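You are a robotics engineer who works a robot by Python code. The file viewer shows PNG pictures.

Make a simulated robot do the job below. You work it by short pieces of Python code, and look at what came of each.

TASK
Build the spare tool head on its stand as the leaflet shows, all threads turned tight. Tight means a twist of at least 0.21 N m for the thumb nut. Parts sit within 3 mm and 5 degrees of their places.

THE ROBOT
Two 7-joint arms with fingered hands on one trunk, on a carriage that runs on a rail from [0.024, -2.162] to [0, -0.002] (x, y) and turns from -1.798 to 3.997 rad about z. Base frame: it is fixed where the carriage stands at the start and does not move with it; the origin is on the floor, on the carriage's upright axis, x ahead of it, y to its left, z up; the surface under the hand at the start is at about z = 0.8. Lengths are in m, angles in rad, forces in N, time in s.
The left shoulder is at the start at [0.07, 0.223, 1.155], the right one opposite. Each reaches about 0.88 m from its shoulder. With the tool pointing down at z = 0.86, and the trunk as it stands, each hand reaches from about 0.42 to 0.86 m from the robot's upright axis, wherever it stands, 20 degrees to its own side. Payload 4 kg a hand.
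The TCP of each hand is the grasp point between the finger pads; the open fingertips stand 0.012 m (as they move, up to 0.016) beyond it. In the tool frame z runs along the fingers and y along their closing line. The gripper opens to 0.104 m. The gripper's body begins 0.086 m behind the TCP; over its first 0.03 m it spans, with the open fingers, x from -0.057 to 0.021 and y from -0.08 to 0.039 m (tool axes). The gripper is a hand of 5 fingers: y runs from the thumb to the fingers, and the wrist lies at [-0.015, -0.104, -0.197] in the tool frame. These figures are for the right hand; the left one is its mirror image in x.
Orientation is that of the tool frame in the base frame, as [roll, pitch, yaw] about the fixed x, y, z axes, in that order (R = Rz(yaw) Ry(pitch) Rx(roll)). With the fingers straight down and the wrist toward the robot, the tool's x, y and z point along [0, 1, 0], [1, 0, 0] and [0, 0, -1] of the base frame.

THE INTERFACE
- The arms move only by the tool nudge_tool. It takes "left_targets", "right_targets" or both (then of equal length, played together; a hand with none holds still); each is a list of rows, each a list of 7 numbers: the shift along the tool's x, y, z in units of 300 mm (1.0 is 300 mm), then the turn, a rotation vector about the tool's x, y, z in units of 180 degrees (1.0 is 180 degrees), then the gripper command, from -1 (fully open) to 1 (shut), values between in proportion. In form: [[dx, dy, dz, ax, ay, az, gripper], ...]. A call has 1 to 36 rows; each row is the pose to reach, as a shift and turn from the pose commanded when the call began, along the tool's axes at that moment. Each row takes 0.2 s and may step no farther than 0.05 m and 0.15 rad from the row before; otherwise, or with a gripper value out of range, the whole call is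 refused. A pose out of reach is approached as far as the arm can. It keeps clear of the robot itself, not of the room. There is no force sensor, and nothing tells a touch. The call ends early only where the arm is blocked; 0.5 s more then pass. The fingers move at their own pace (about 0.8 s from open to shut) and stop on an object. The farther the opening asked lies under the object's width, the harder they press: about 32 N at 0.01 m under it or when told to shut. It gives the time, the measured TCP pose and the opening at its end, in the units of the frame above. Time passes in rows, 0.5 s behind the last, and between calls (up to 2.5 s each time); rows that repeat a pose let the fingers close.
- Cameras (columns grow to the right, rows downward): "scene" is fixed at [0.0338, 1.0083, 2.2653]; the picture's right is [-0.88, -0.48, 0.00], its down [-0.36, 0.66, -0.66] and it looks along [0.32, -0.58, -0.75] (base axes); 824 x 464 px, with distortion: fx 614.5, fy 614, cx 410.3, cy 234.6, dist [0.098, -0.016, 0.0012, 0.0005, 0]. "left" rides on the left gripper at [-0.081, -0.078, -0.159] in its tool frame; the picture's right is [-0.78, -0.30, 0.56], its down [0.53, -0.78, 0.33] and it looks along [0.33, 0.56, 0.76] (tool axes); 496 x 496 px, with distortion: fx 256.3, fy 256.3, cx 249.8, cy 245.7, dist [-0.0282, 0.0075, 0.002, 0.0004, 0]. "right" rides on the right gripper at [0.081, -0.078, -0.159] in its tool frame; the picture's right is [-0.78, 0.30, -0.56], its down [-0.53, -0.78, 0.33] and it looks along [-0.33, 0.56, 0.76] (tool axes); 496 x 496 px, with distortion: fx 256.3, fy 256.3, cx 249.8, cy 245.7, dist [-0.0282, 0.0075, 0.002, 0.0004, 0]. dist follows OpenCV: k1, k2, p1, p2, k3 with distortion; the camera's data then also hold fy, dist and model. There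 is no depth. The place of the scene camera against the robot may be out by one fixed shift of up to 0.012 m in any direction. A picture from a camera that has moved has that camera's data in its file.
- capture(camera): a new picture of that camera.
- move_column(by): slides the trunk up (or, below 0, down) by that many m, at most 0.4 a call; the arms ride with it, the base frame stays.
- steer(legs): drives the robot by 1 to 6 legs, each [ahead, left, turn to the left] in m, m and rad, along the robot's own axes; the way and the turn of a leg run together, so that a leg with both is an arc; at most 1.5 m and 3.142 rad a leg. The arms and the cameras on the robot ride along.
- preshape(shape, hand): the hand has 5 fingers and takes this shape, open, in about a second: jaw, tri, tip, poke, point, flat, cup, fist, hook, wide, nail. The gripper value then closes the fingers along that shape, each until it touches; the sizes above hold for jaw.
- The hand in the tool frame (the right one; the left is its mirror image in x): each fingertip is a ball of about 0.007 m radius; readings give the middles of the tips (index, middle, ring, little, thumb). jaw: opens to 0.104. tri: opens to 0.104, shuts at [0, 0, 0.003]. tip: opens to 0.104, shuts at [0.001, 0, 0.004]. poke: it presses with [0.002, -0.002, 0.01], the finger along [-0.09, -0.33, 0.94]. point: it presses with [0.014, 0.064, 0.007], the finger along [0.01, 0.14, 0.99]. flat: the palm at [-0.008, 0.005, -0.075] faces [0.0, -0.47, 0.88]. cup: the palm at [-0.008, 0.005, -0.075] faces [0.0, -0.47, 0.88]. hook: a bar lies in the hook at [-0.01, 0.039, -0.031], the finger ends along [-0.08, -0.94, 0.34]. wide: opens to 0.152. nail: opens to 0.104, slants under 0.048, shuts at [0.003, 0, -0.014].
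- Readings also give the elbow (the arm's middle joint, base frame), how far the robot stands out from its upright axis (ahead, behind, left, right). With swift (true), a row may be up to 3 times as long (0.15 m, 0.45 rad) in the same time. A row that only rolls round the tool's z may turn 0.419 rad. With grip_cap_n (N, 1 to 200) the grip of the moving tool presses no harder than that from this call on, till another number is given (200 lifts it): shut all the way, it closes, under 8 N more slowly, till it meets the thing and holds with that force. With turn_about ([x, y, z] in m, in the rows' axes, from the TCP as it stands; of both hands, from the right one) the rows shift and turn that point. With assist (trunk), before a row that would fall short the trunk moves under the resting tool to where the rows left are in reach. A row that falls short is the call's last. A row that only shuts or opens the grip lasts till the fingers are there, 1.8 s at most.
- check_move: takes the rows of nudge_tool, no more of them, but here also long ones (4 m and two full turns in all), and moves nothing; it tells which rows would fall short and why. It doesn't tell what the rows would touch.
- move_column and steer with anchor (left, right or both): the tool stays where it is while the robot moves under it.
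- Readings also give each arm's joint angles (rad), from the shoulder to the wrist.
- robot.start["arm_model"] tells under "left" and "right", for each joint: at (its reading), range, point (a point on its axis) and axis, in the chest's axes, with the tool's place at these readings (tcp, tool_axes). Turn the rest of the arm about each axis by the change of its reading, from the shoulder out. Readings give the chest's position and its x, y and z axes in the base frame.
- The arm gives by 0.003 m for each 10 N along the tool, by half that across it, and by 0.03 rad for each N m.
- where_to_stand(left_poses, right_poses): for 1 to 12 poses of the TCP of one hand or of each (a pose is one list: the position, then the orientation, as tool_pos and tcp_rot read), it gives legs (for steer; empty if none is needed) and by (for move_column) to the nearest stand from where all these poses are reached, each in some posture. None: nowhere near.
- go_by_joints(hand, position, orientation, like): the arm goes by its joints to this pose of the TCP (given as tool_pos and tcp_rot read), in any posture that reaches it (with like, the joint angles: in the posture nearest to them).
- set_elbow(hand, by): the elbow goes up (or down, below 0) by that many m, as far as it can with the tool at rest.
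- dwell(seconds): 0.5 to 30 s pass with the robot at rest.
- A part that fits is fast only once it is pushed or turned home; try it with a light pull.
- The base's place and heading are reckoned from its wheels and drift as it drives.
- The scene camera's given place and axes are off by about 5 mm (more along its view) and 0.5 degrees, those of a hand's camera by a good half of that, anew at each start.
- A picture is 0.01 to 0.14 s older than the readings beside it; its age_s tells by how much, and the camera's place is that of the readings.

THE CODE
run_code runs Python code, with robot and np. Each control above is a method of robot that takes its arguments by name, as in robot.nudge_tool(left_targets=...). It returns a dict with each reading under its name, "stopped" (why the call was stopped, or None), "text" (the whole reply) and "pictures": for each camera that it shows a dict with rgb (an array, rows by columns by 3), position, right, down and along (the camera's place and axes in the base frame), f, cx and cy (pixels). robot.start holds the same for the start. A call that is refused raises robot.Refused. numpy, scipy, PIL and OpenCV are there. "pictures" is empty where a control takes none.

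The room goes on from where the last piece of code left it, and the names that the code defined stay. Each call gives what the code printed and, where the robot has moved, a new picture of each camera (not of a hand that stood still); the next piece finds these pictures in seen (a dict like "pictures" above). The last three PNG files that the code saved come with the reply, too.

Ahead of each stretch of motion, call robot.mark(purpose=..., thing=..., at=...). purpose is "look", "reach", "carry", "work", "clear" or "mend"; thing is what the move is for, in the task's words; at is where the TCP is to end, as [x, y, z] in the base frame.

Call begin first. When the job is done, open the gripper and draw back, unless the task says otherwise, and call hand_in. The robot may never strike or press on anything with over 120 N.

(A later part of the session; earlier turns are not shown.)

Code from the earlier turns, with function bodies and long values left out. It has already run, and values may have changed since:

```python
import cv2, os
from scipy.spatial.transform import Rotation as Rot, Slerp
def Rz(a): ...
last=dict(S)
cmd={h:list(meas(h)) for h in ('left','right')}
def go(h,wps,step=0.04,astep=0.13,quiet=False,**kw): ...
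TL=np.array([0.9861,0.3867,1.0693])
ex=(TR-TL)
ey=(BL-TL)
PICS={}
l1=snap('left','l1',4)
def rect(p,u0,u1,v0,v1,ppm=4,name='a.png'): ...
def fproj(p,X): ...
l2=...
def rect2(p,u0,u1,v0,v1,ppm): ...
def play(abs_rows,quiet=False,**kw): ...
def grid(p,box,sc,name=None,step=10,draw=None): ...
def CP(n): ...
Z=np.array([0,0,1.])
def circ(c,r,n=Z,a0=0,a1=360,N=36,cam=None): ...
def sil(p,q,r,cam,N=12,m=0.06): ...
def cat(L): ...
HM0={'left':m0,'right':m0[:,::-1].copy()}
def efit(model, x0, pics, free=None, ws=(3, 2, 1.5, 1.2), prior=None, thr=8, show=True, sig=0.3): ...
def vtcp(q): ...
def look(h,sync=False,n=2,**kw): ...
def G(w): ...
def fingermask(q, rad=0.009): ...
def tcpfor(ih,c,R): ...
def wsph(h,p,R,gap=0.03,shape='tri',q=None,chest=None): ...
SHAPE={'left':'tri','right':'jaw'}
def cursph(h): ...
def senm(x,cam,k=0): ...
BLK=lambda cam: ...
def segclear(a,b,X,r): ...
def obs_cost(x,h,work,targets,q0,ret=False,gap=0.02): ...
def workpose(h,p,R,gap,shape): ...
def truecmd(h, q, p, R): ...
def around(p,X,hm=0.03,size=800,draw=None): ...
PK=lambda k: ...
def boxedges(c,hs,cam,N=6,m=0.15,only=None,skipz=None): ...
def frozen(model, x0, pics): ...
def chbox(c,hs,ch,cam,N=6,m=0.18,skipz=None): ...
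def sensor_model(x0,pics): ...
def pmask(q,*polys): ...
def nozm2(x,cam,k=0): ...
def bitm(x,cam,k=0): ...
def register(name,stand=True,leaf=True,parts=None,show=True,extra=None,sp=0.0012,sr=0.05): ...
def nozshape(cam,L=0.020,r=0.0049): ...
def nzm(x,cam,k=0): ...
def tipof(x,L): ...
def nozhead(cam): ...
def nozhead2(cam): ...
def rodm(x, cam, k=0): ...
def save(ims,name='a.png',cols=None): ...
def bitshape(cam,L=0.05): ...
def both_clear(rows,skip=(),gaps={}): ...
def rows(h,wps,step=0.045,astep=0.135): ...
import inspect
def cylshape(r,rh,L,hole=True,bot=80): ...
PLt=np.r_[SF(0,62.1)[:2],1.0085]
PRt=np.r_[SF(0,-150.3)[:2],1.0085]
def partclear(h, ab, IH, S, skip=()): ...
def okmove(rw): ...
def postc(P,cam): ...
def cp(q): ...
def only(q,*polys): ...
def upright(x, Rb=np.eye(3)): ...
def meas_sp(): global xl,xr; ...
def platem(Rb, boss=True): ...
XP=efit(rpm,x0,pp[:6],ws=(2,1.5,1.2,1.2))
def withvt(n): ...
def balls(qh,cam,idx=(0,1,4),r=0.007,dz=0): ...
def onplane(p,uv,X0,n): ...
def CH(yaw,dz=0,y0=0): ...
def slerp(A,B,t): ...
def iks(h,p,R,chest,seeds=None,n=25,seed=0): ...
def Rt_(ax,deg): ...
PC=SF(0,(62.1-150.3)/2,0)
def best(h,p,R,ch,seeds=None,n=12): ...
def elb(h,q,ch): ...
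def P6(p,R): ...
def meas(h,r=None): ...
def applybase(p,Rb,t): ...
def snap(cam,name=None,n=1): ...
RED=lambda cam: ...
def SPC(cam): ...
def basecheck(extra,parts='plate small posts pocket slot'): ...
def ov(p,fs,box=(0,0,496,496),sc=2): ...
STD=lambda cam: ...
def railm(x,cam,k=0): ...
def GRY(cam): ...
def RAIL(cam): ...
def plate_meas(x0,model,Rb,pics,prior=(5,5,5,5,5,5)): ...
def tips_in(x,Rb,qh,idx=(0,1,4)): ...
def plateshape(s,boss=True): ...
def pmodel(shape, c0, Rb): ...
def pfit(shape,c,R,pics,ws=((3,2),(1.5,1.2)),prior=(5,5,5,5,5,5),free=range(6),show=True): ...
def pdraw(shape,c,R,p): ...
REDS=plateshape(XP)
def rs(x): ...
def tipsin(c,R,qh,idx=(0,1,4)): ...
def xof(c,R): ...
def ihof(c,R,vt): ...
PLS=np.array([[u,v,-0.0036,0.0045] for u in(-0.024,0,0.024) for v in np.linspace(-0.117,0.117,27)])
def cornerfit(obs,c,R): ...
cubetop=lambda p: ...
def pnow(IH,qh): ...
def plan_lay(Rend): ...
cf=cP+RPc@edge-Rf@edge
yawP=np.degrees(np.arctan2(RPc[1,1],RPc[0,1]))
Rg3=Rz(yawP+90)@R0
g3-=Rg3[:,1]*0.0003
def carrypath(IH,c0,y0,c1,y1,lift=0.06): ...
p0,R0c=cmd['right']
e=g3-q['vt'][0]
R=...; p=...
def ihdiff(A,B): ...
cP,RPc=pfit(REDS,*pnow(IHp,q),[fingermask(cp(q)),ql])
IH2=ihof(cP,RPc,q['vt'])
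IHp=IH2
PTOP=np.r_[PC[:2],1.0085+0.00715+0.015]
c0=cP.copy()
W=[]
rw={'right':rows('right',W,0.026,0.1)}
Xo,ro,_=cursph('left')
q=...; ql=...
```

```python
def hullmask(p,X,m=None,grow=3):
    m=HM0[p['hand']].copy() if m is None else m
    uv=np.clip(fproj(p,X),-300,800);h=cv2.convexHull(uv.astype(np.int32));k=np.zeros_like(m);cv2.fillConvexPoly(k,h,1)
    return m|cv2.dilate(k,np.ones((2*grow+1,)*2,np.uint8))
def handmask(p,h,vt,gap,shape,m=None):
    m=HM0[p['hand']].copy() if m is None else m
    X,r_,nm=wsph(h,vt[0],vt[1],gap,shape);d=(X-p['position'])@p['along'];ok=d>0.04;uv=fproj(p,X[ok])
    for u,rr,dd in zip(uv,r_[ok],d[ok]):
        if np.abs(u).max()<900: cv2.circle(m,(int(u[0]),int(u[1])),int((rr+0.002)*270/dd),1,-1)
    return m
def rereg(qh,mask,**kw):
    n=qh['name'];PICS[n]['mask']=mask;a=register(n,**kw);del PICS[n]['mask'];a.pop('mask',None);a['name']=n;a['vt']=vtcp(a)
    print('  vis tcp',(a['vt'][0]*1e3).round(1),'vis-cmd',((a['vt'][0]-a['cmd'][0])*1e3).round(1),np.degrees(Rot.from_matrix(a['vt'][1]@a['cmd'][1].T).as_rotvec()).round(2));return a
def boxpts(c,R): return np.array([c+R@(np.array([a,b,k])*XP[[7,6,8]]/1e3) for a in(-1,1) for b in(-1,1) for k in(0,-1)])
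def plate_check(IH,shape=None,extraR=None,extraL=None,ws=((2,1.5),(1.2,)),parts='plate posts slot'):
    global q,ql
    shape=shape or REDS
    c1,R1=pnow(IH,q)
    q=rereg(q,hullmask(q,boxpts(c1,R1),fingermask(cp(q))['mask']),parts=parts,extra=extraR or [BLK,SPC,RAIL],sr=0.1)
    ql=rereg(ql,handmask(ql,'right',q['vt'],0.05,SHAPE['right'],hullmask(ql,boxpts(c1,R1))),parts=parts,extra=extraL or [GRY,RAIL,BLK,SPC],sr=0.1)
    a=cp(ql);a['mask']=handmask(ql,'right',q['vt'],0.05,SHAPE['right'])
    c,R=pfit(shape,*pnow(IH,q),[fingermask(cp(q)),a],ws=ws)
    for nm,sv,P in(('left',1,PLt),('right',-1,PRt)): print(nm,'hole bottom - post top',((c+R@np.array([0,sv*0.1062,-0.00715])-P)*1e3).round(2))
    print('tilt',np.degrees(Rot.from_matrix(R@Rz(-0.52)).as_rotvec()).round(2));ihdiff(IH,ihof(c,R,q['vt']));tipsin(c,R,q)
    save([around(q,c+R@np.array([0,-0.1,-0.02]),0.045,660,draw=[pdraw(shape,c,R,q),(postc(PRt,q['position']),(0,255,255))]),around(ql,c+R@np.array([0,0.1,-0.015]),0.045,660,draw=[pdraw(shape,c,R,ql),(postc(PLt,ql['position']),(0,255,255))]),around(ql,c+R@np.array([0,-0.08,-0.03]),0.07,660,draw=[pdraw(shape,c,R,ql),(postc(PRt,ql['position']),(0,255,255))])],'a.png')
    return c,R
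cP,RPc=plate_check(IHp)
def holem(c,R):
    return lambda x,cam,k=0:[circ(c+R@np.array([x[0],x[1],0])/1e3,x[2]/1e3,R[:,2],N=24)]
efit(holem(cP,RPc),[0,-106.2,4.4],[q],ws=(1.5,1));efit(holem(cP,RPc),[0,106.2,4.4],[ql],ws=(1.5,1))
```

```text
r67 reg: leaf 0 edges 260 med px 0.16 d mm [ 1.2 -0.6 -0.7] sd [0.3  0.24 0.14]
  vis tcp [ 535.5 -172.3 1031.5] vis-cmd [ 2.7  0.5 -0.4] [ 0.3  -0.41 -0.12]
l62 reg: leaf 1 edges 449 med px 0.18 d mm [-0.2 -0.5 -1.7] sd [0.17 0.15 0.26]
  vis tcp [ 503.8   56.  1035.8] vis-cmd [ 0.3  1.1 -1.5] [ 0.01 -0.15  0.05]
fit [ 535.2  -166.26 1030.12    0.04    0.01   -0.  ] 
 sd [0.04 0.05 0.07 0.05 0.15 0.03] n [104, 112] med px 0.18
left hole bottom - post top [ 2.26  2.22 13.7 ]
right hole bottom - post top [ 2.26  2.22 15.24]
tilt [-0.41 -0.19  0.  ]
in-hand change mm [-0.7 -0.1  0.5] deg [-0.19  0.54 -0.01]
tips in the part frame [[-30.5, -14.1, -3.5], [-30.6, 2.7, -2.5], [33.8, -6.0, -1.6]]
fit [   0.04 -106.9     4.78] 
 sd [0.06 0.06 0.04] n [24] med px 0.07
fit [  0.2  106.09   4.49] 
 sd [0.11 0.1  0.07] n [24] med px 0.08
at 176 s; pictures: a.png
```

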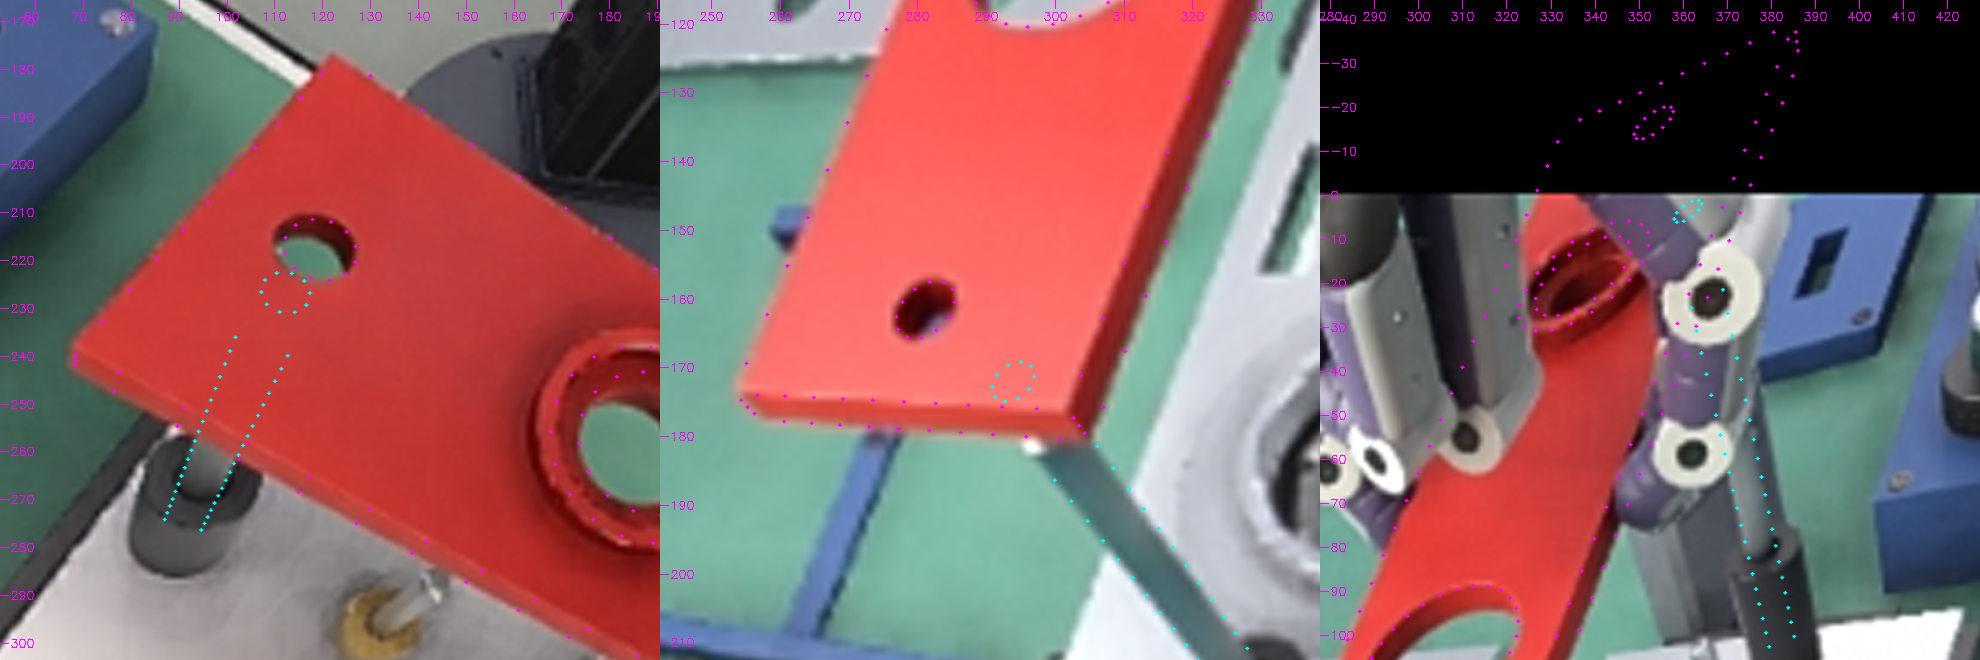

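```python
def topose(h,c,R,cd,Rd):
    dR=Rd@R.T;p,Rc=cmd[h];return np.array(cd)+dR@(p-c),dR@Rc
IHp=ihof(cP,RPc,q['vt'])
p,R=topose('right',cP,RPc,np.r_[PC[:2]+[0,0.0002],1.0085+0.00715+0.0025],Rz(0.52))
r=go('right',[(p+[0,0,0.005],R,None,0.005),(p,R,None,0.003)],quiet=True)
q=look('right',parts='plate posts slot',extra=[BLK,SPC,RAIL],show=False);ql=look('left',parts='plate posts slot',extra=[GRY,RAIL,BLK,SPC],show=False)
cP,RPc=plate_check(IHp)
```

```text
vis tcp [ 533.8 -174.8 1019.1] vis-cmd [ 3.2  0.2 -0.8] [ 0.18 -0.25 -0.14]
  vis tcp [ 503.7   55.9 1035.6] vis-cmd [ 0.2  1.  -1.7] [-0.03 -0.1   0.1 ]
r68 reg: leaf 0 edges 254 med px 0.17 d mm [ 0.9 -1.  -1.4] sd [0.29 0.23 0.14]
  vis tcp [ 533.7 -175.1 1019.2] vis-cmd [ 3.1 -0.2 -0.7] [ 0.28 -0.27 -0.14]
l63 reg: leaf 1 edges 474 med px 0.18 d mm [-0.3 -0.3 -1.8] sd [0.16 0.15 0.26]
  vis tcp [ 503.7   55.9 1035.3] vis-cmd [ 0.2  1.  -2. ] [-0.05 -0.12  0.09]
fit [ 533.48 -169.3  1018.      0.02    0.01   -0.  ] 
 sd [0.04 0.05 0.08 0.05 0.15 0.03] n [106, 108] med px 0.2
left hole bottom - post top [ 0.57 -0.79  2.03]
right hole bottom - post top [ 0.49 -0.79  2.67]
tilt [-0.17 -0.07 -0.02]
in-hand change mm [ 0.2 -0.1 -0.2] deg [ 0.22  0.16 -0.01]
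tips in the part frame [[-30.5, -13.9, -3.6], [-30.7, 3.0, -2.6], [33.7, -5.8, -1.9]]
at 177 s; pictures: scene, right, a.png
```

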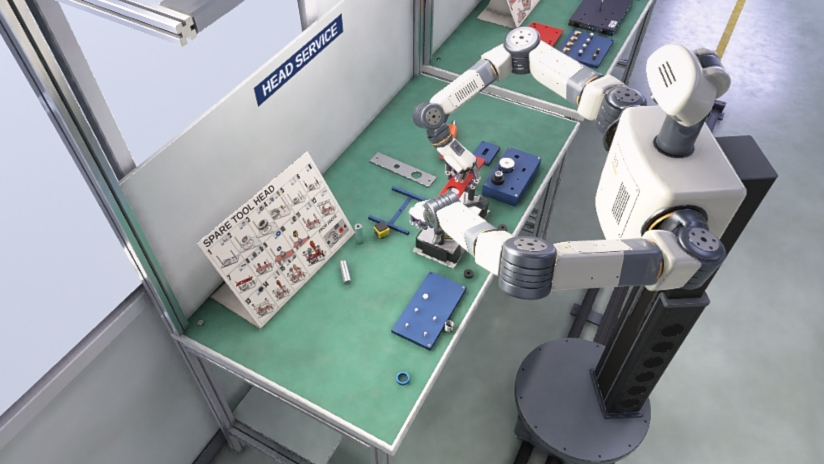

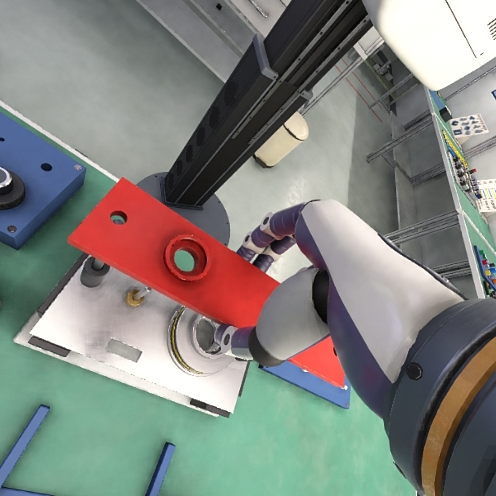

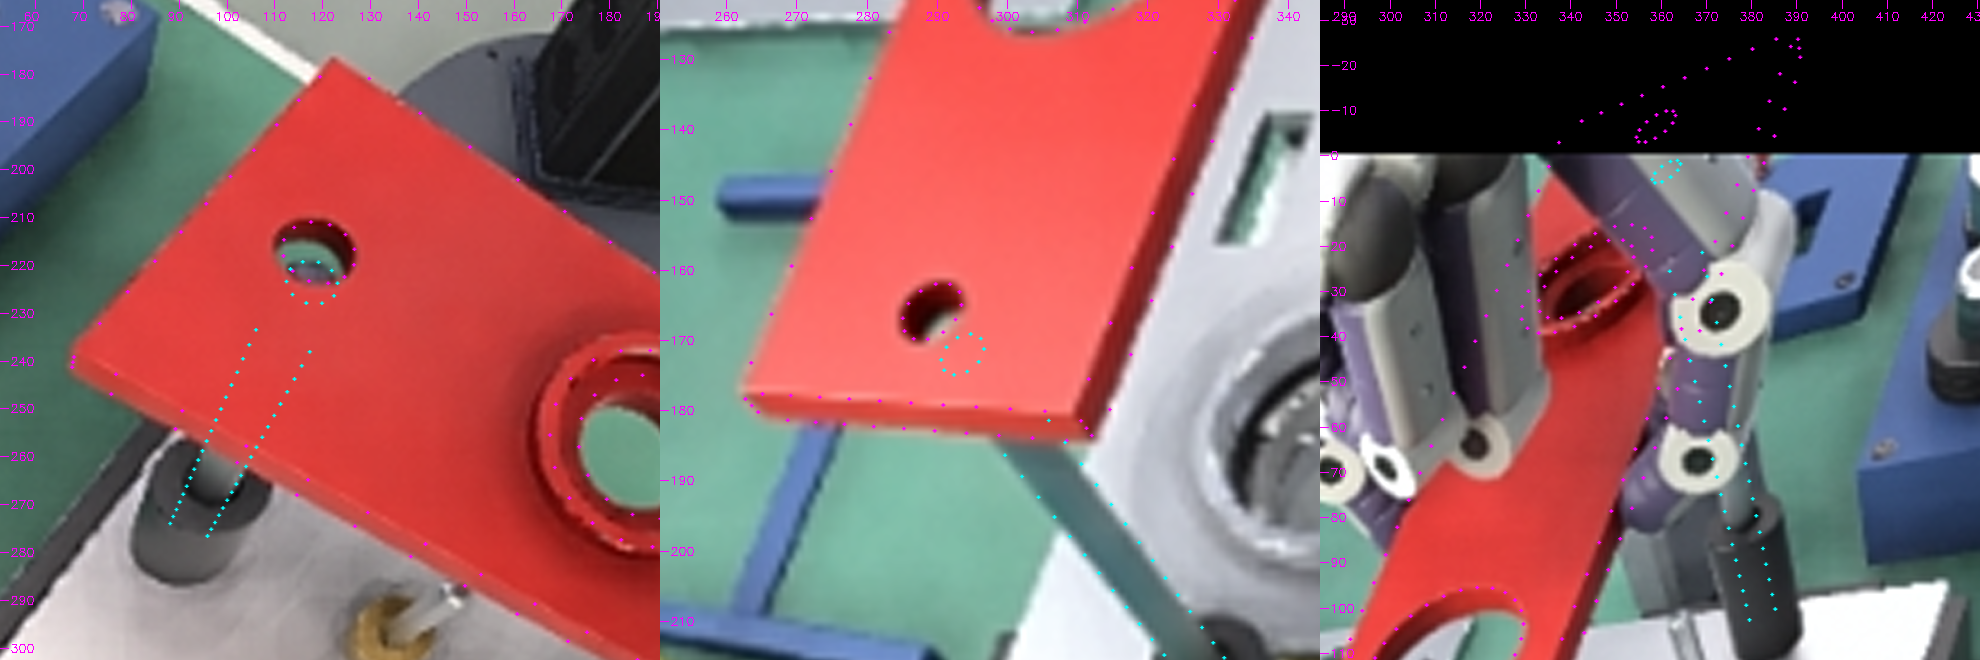

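```python
IHp=ihof(cP,RPc,q['vt'])
p,R=topose('right',cP,RPc,np.r_[PC[:2]+[0,0.0001],1.0085+0.00715+0.001],Rz(0.52))
r=go('right',[(p,R,None),(p-[0,0,0.011],R,None,0.003)],quiet=True)
q=look('right',parts='plate posts slot',extra=[BLK,SPC,RAIL],show=False);ql=look('left',parts='plate posts slot',extra=[GRY,RAIL,BLK,SPC],show=False)
cP,RPc=plate_check(IHp)
```

```text
vis tcp [ 532.9 -173.  1006.8] vis-cmd [ 2.8  1.1 -0.7] [ 0.06 -0.22 -0.18]
  vis tcp [ 503.9   55.7 1035.4] vis-cmd [ 0.4  0.8 -1.9] [-0.02 -0.11  0.07]
r69 reg: leaf 0 edges 244 med px 0.18 d mm [ 1.8  0.5 -1.9] sd [0.27 0.23 0.13]
  vis tcp [ 532.6 -173.3 1006.7] vis-cmd [ 2.5  0.8 -0.8] [ 0.16 -0.3  -0.18]
l64 reg: leaf 1 edges 474 med px 0.17 d mm [-0.1 -0.2 -2. ] sd [0.17 0.15 0.26]
  vis tcp [ 504.    55.7 1035.2] vis-cmd [ 0.5  0.8 -2.1] [-0.04 -0.13  0.06]
fit [ 532.41 -167.33 1005.04    0.1    -0.12   -0.01] 
 sd [0.04 0.05 0.07 0.05 0.17 0.03] n [102, 114] med px 0.22
left hole bottom - post top [ -0.46   1.2  -10.7 ]
right hole bottom - post top [ -0.61   1.2  -10.52]
tilt [-0.05 -0.11 -0.04]
in-hand change mm [-0.1 -0.   0.5] deg [ 0.08 -0.08 -0.  ]
tips in the part frame [[-28.9, -14.6, -3.3], [-30.7, 2.9, -2.1], [33.7, -5.9, -1.5]]
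at 179 s; pictures: scene, right, a.png
```

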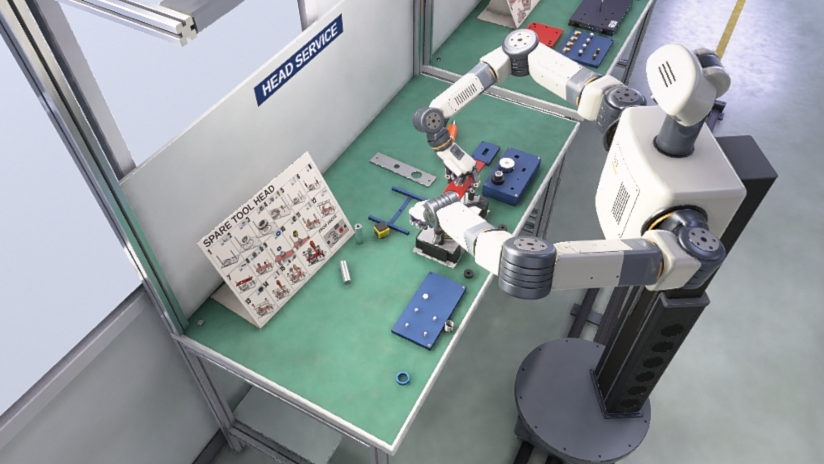

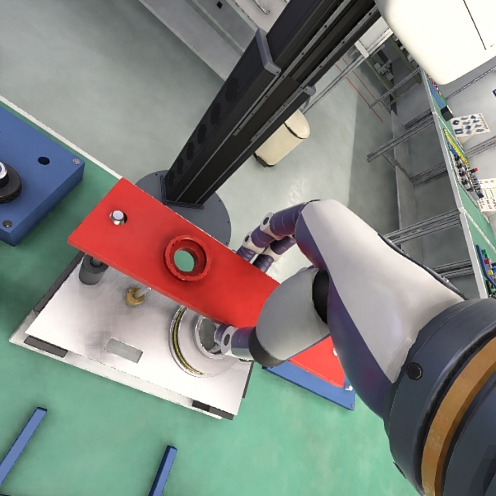

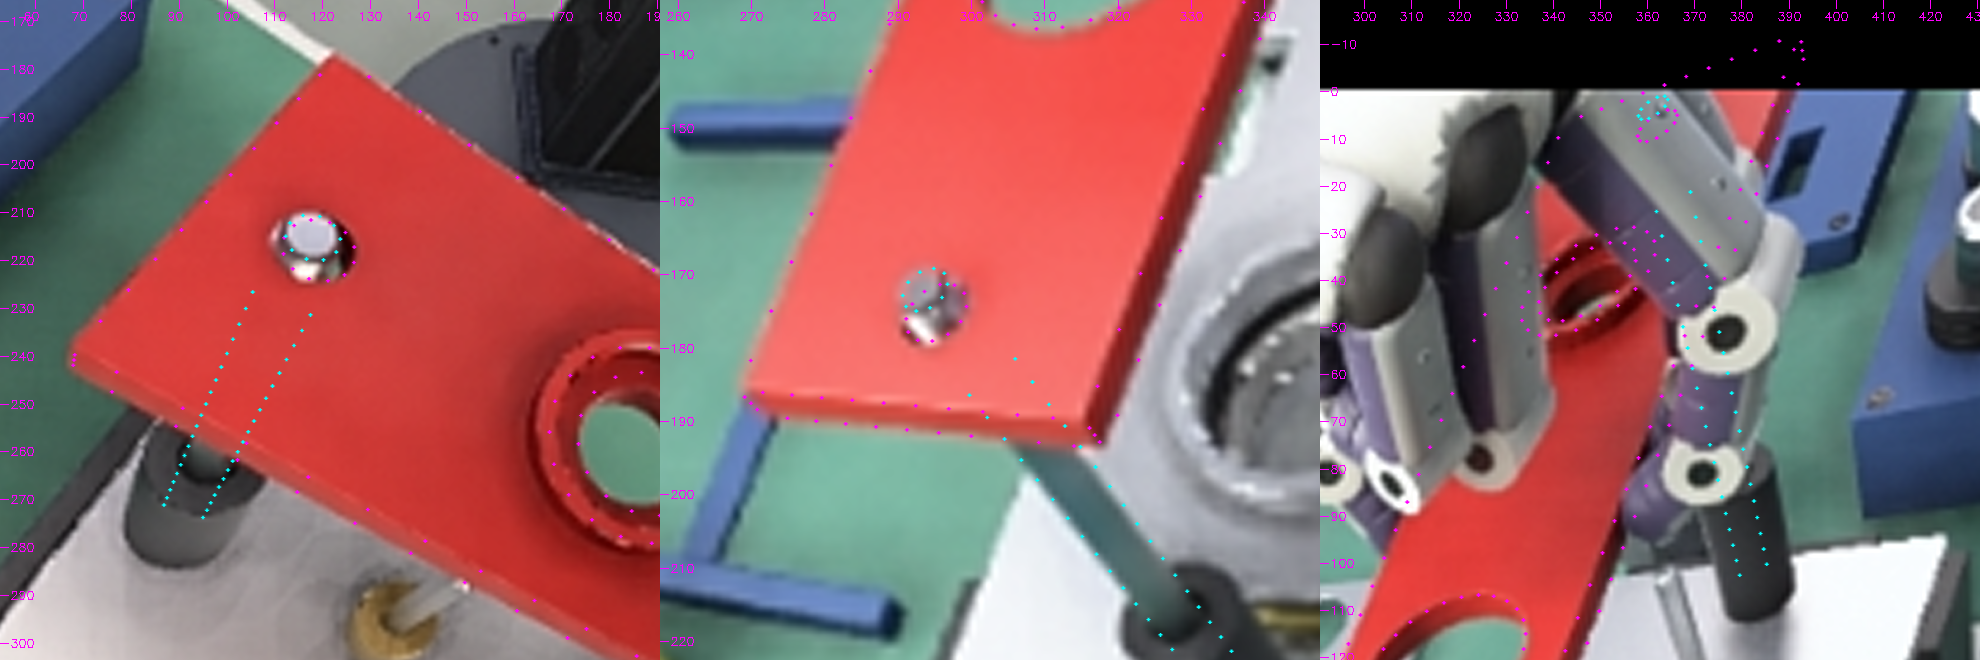

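```python
IHp=ihof(cP,RPc,q['vt'])
p=cmd['right'][0]+[0.0003,-0.0008,-0.001];R=cmd['right'][1]
r=go('right',[(p,R,None),(p-[0,0,0.012],R,None,0.003),(p-[0,0,0.022],R,None,0.005)],quiet=True)
q=look('right',parts='plate posts slot',extra=[BLK,SPC,RAIL],show=False);ql=look('left',parts='plate posts slot',extra=[GRY,RAIL,BLK,SPC],show=False)
cP,RPc=plate_check(IHp)
```

```text
vis tcp [ 532.5 -174.5  982.7] vis-cmd [ 2.1  0.4 -1.8] [ 0.02 -0.31 -0.18]
  vis tcp [ 504.2   55.9 1035.3] vis-cmd [ 0.7  1.  -2. ] [-0.03 -0.1   0.07]
r70 reg: leaf 0 edges 215 med px 0.17 d mm [ 0.9 -1.2 -1.8] sd [0.25 0.24 0.12]
  vis tcp [ 532.3 -174.8  982.6] vis-cmd [ 1.9  0.1 -2. ] [ 0.14 -0.38 -0.15]
l65 reg: leaf 1 edges 463 med px 0.16 d mm [-0.2 -0.3 -2. ] sd [0.17 0.16 0.28]
  vis tcp [ 504.1   55.9 1035.2] vis-cmd [ 0.6  1.  -2.1] [-0.04 -0.11  0.07]
fit [ 532.47 -169.02  981.19    0.01    0.05    0.01] 
 sd [0.03 0.05 0.07 0.04 0.17 0.02] n [107, 118] med px 0.2
left hole bottom - post top [ -0.55  -0.46 -34.03]
right hole bottom - post top [ -0.44  -0.46 -34.89]
tilt [0.23 0.03 0.03]
in-hand change mm [ 0.2 -0.4 -0.3] deg [-0.22 -0.3  -0.03]
tips in the part frame [[-29.3, -14.4, -3.6], [-30.9, 2.7, -2.1], [33.3, -5.8, -1.6]]
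at 181 s; pictures: scene, right, a.png
```

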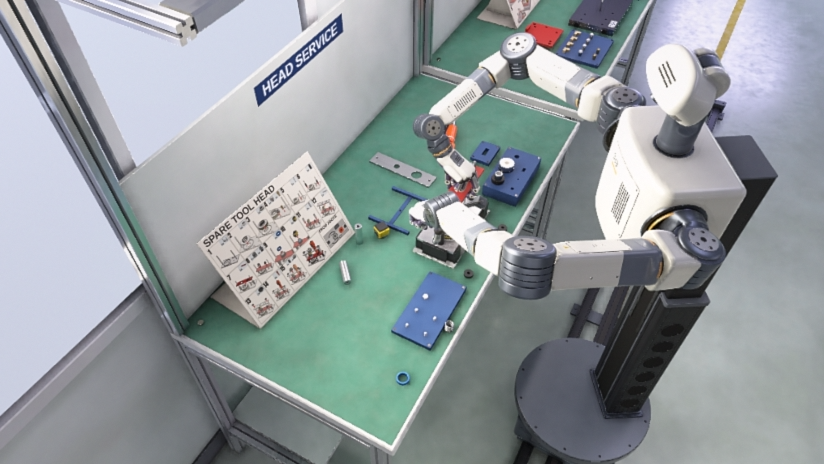

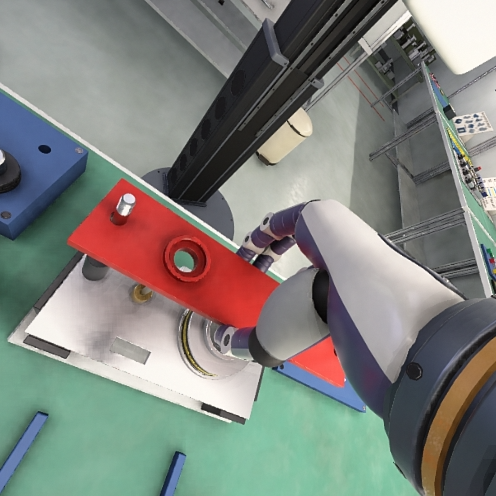

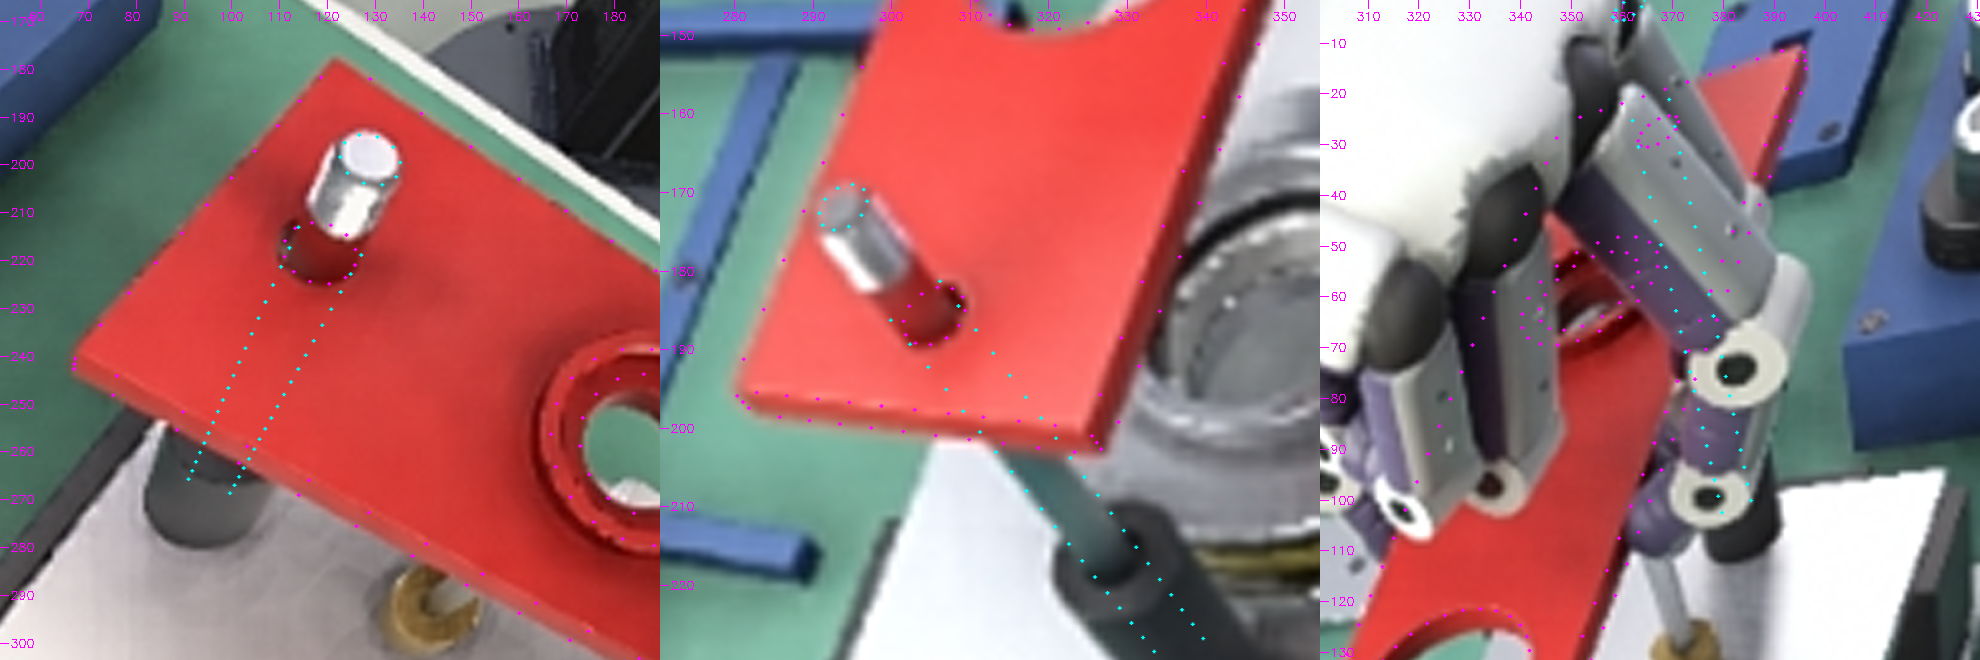

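```python
IHp=ihof(cP,RPc,q['vt'])
p=cmd['right'][0]+[0.0008,0.0004,-0.052];R=cmd['right'][1]
r=go('right',[(p,R,None,0.009)],quiet=True)
q=look('right',parts='plate posts slot',extra=[BLK,SPC,RAIL],show=False);ql=look('left',parts='plate posts slot',extra=[GRY,RAIL,BLK,SPC],show=False)
cP,RPc=plate_check(IHp)
bt=np.array([0.5335,-0.2247,0.918])
save([around(p_,bt,0.04,800,draw=[pdraw(REDS,cP,RPc,p_),(cat([circ(bt,0.0035,Z,N=12)]+sil(bt,bt-[0,0,0.048],0.0035,p_['position']))[0],(0,255,255))]) for p_ in(q,ql)],'b.png')
```

```text
vis tcp [ 532.8 -174.   930.8] vis-cmd [ 1.6  0.5 -1.7] [ 0.03 -0.26 -0.17]
  vis tcp [ 503.6   55.9 1035.6] vis-cmd [ 0.1  1.  -1.7] [-0.01 -0.12  0.08]
r71 reg: leaf 0 edges 178 med px 0.2 d mm [ 1.9 -0.3 -1.1] sd [0.21 0.17 0.11]
  vis tcp [ 532.6 -173.9  930.8] vis-cmd [ 1.4  0.5 -1.8] [ 0.02 -0.36 -0.18]
l66 reg: leaf 1 edges 413 med px 0.16 d mm [-0.7 -0.4 -1.8] sd [0.2  0.21 0.33]
  vis tcp [ 503.6   55.8 1035.4] vis-cmd [ 0.1  0.9 -1.9] [-0.01 -0.14  0.08]
fit [ 532.63 -168.74  929.02    0.02   -0.05    0.  ] 
 sd [0.04 0.05 0.08 0.05 0.21 0.03] n [98, 119] med px 0.17
left hole bottom - post top [ -0.32  -0.18 -86.22]
right hole bottom - post top [ -0.42  -0.18 -87.04]
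tilt [ 0.22  0.27 -0.02]
in-hand change mm [0.6 0.1 0.4] deg [-0.22 -0.1   0.03]
tips in the part frame [[-29.1, -13.9, -3.4], [-30.7, 3.3, -1.9], [33.4, -5.2, -1.1]]
at 182 s; pictures: scene, right, a.png, b.png
```

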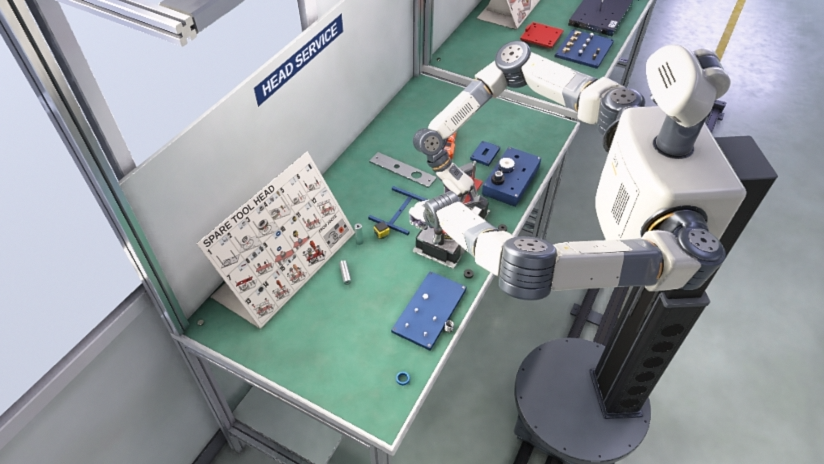

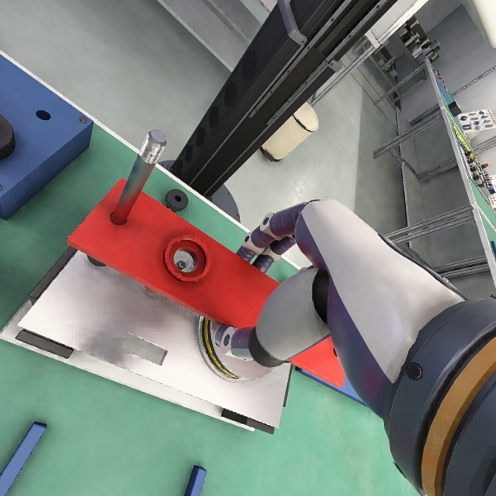

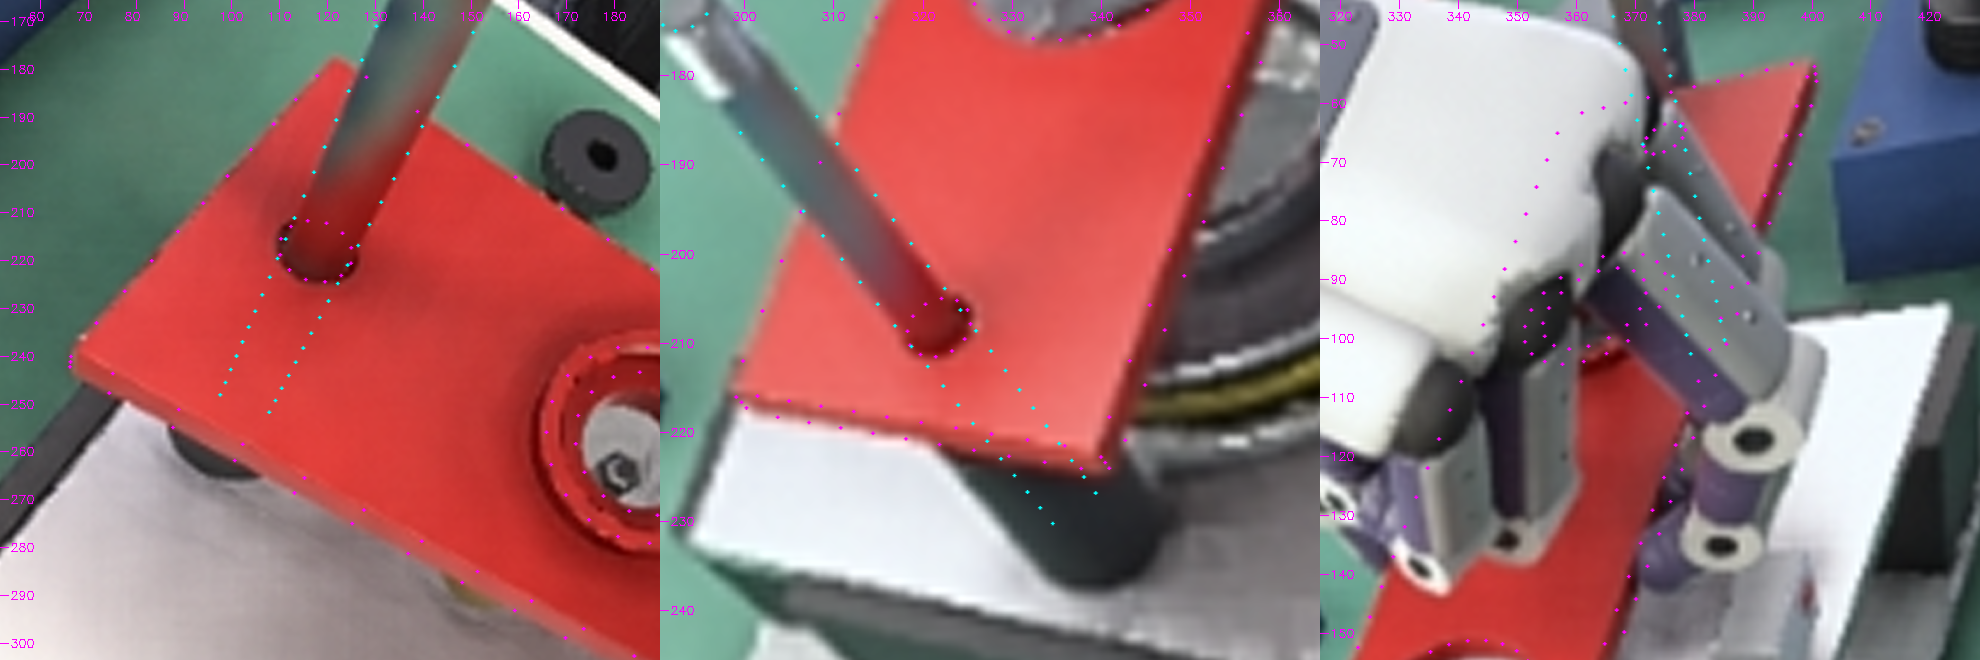

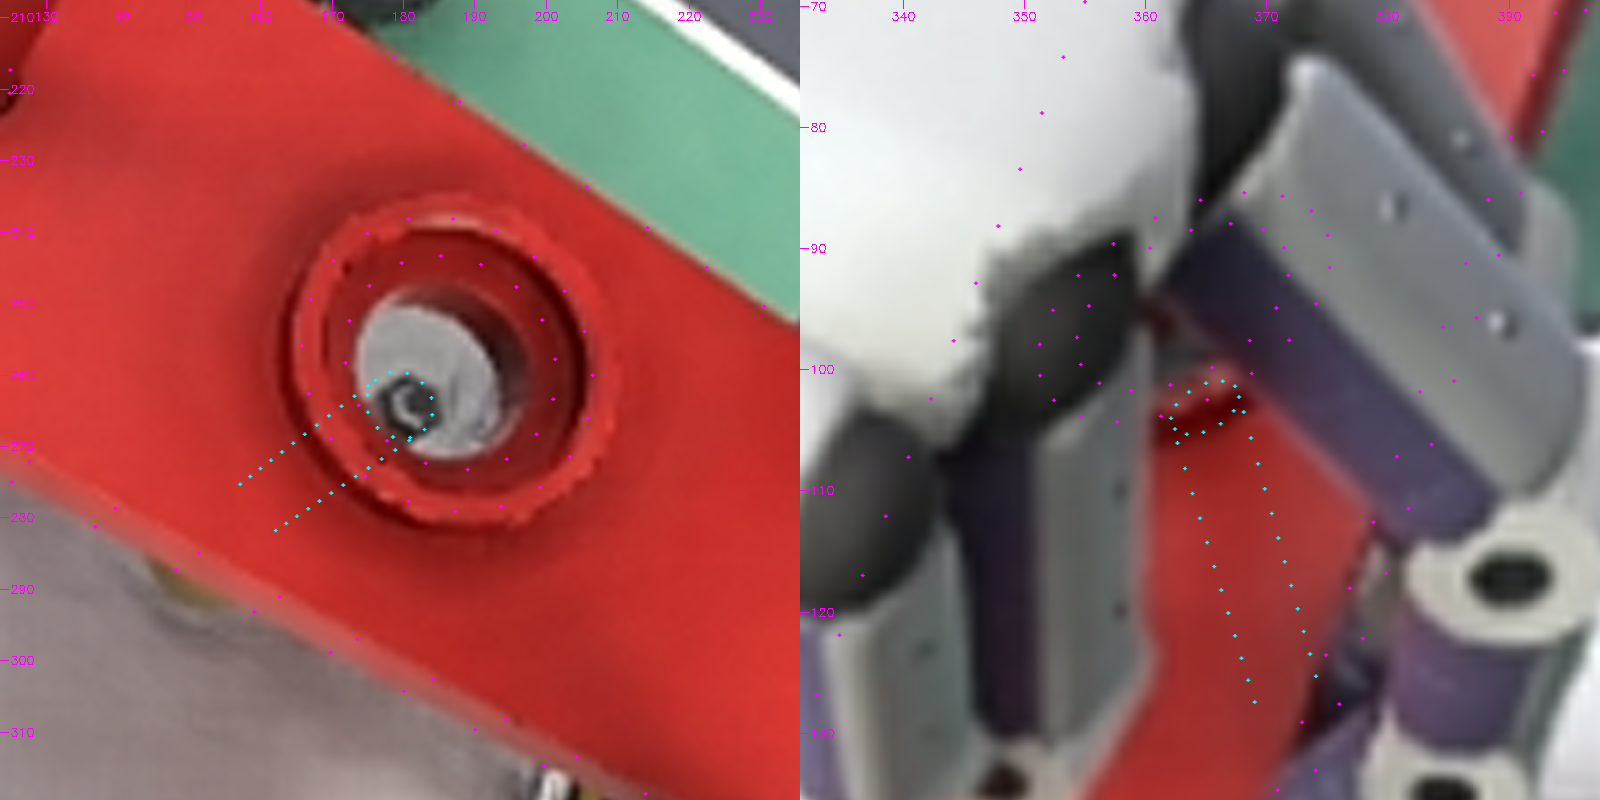

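```python
IHp=ihof(cP,RPc,q['vt'])
p=cmd['right'][0]+[0.0004,0.0,-0.0172];R=cmd['right'][1]
r=go('right',[(p+[0,0,0.004],R,None,0.005),(p,R,None,0.002)],quiet=True)
q=look('right',parts='plate posts slot',extra=[BLK,SPC,RAIL],show=False);ql=look('left',parts='plate posts slot',extra=[GRY,RAIL,BLK,SPC],show=False)
cP,RPc=plate_check(IHp)
```

```text
vis tcp [ 534.  -173.9  914.3] vis-cmd [ 2.4  0.6 -1.1] [ 0.09 -0.26 -0.14]
  vis tcp [ 503.4   55.6 1035.6] vis-cmd [-0.1  0.7 -1.7] [ 0.   -0.14  0.09]
r72 reg: leaf 0 edges 181 med px 0.17 d mm [ 1.8 -0.2 -0.8] sd [0.18 0.08 0.09]
  vis tcp [ 533.7 -173.9  914.1] vis-cmd [ 2.1  0.6 -1.2] [ 0.12 -0.41 -0.14]
l67 reg: leaf 1 edges 400 med px 0.15 d mm [-0.5 -0.6 -2.1] sd [0.19 0.21 0.32]
  vis tcp [ 503.4   55.6 1035.4] vis-cmd [-0.1  0.7 -1.9] [-0.01 -0.15  0.08]
fit [ 533.77 -168.77  912.57   -0.01   -0.07    0.  ] 
 sd [0.04 0.04 0.08 0.05 0.21 0.03] n [101, 120] med px 0.15
left hole bottom - post top [   0.77   -0.22 -102.83]
right hole bottom - post top [   0.87   -0.22 -103.32]
tilt [ 0.13 -0.11  0.03]
in-hand change mm [ 0.1  0.  -0.2] deg [ 0.33  0.18 -0.02]
tips in the part frame [[-29.1, -13.8, -3.5], [-30.7, 3.4, -1.9], [33.4, -5.1, -1.5]]
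at 183 s; pictures: scene, right, a.png
```

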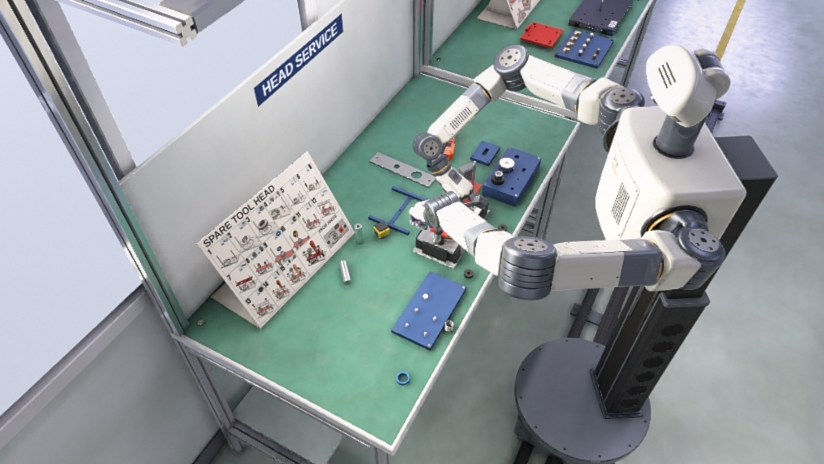

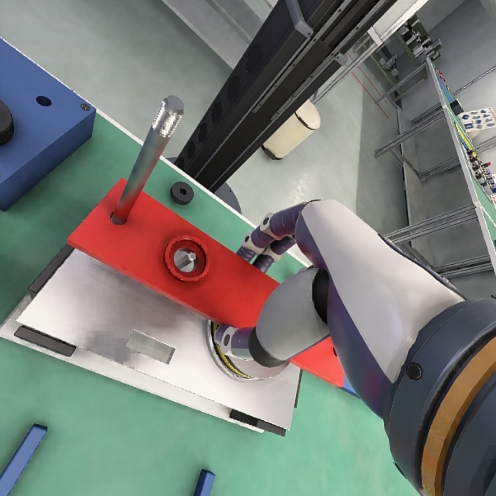

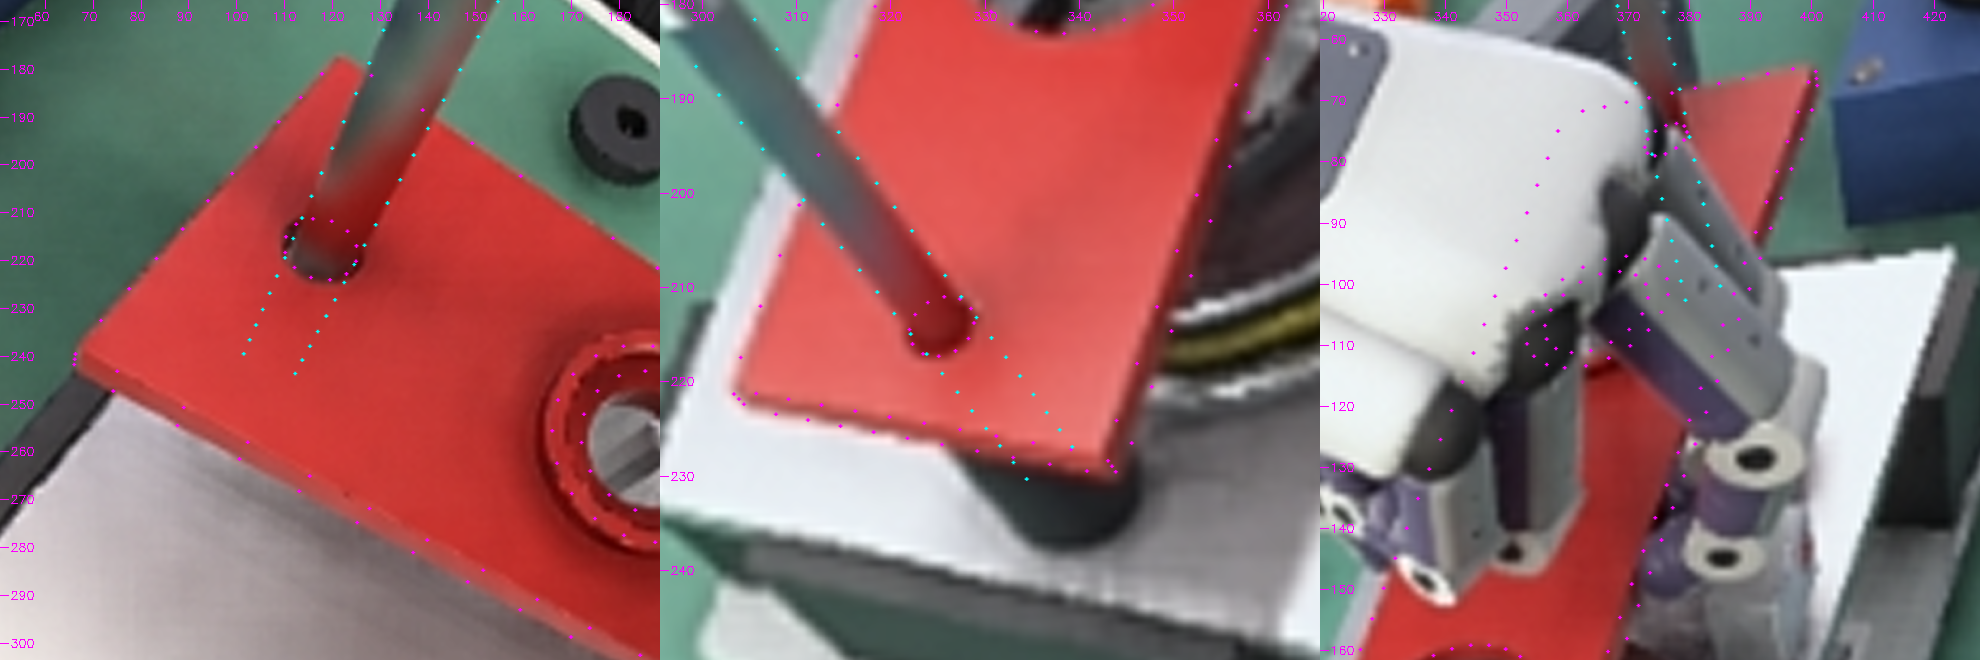

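```python
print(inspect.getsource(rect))
print(type(l1),type(l2))
a=rect2(l1,-0.05,0.45,-0.05,0.36,4);print(a.shape);save([a],'a.png')
```

```text
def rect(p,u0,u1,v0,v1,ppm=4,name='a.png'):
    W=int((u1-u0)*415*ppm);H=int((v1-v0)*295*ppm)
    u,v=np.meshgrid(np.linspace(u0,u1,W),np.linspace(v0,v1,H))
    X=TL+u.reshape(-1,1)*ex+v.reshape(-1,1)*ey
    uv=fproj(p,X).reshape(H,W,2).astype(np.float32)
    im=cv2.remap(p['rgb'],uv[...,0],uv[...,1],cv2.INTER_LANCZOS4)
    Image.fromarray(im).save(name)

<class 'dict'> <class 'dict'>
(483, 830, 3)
at 183 s; pictures: a.png
```

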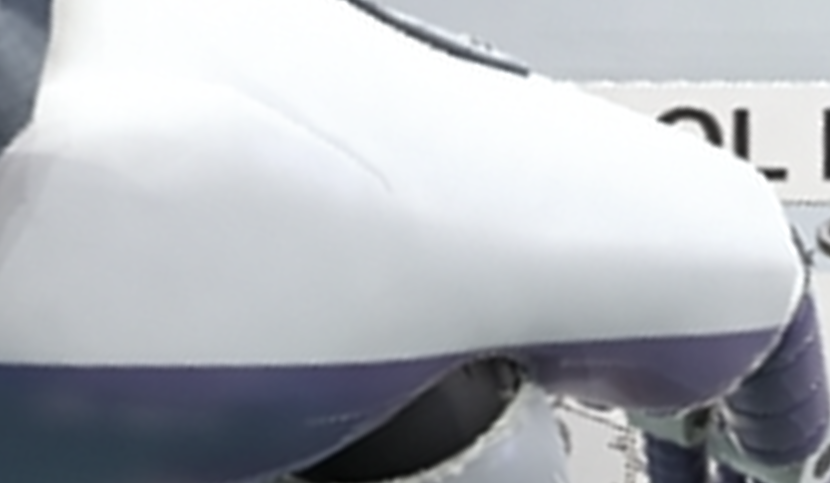

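```python
def bestleaf(u0,u1,v0,v1,k=3):
    u,v=np.meshgrid(np.linspace(u0,u1,7),np.linspace(v0,v1,7));X=TL+u.reshape(-1,1)*ex+v.reshape(-1,1)*ey;out=[]
    for n in PICS:
        if 'hand' not in PICS[n]: continue
        p=CP(n)
        if ((X-p['position'])@p['along']).min()<0.05: continue
        uv=fproj(p,X)
        if uv.min()<2 or uv.max()>493: continue
        iu=uv.astype(int)
        if HM0[p['hand']][iu[:,1],iu[:,0]].mean()>0.03: continue
        out.append((cv2.contourArea(cv2.convexHull(uv.astype(np.float32))),n))
    return [n for a,n in sorted(out,reverse=True)[:k]]
def panel(i,j,ppm=7,k=0,nj=1):
    u0=0.015+j*0.1617;v0=0.125+i*0.287;b=(u0-0.005,u0+0.1617*nj+0.005,v0-0.005,v0+0.292);n=bestleaf(*b);print(i,j,n)
    return rect2(CP(n[k]),*b,ppm)
ims=[panel(1,j) for j in range(6)]
save(ims,'a.png',3)
```

```text
1 0 ['l2', 'l14', 'l11']
1 1 ['l46', 'l2', 'l13']
1 2 ['l14', 'l11', 'l2']
1 3 ['l8', 'l10', 'l2']
1 4 ['l19', 'l1', 'l5']
1 5 ['l4', 'l1', 'r57']
at 183 s; pictures: a.png
```

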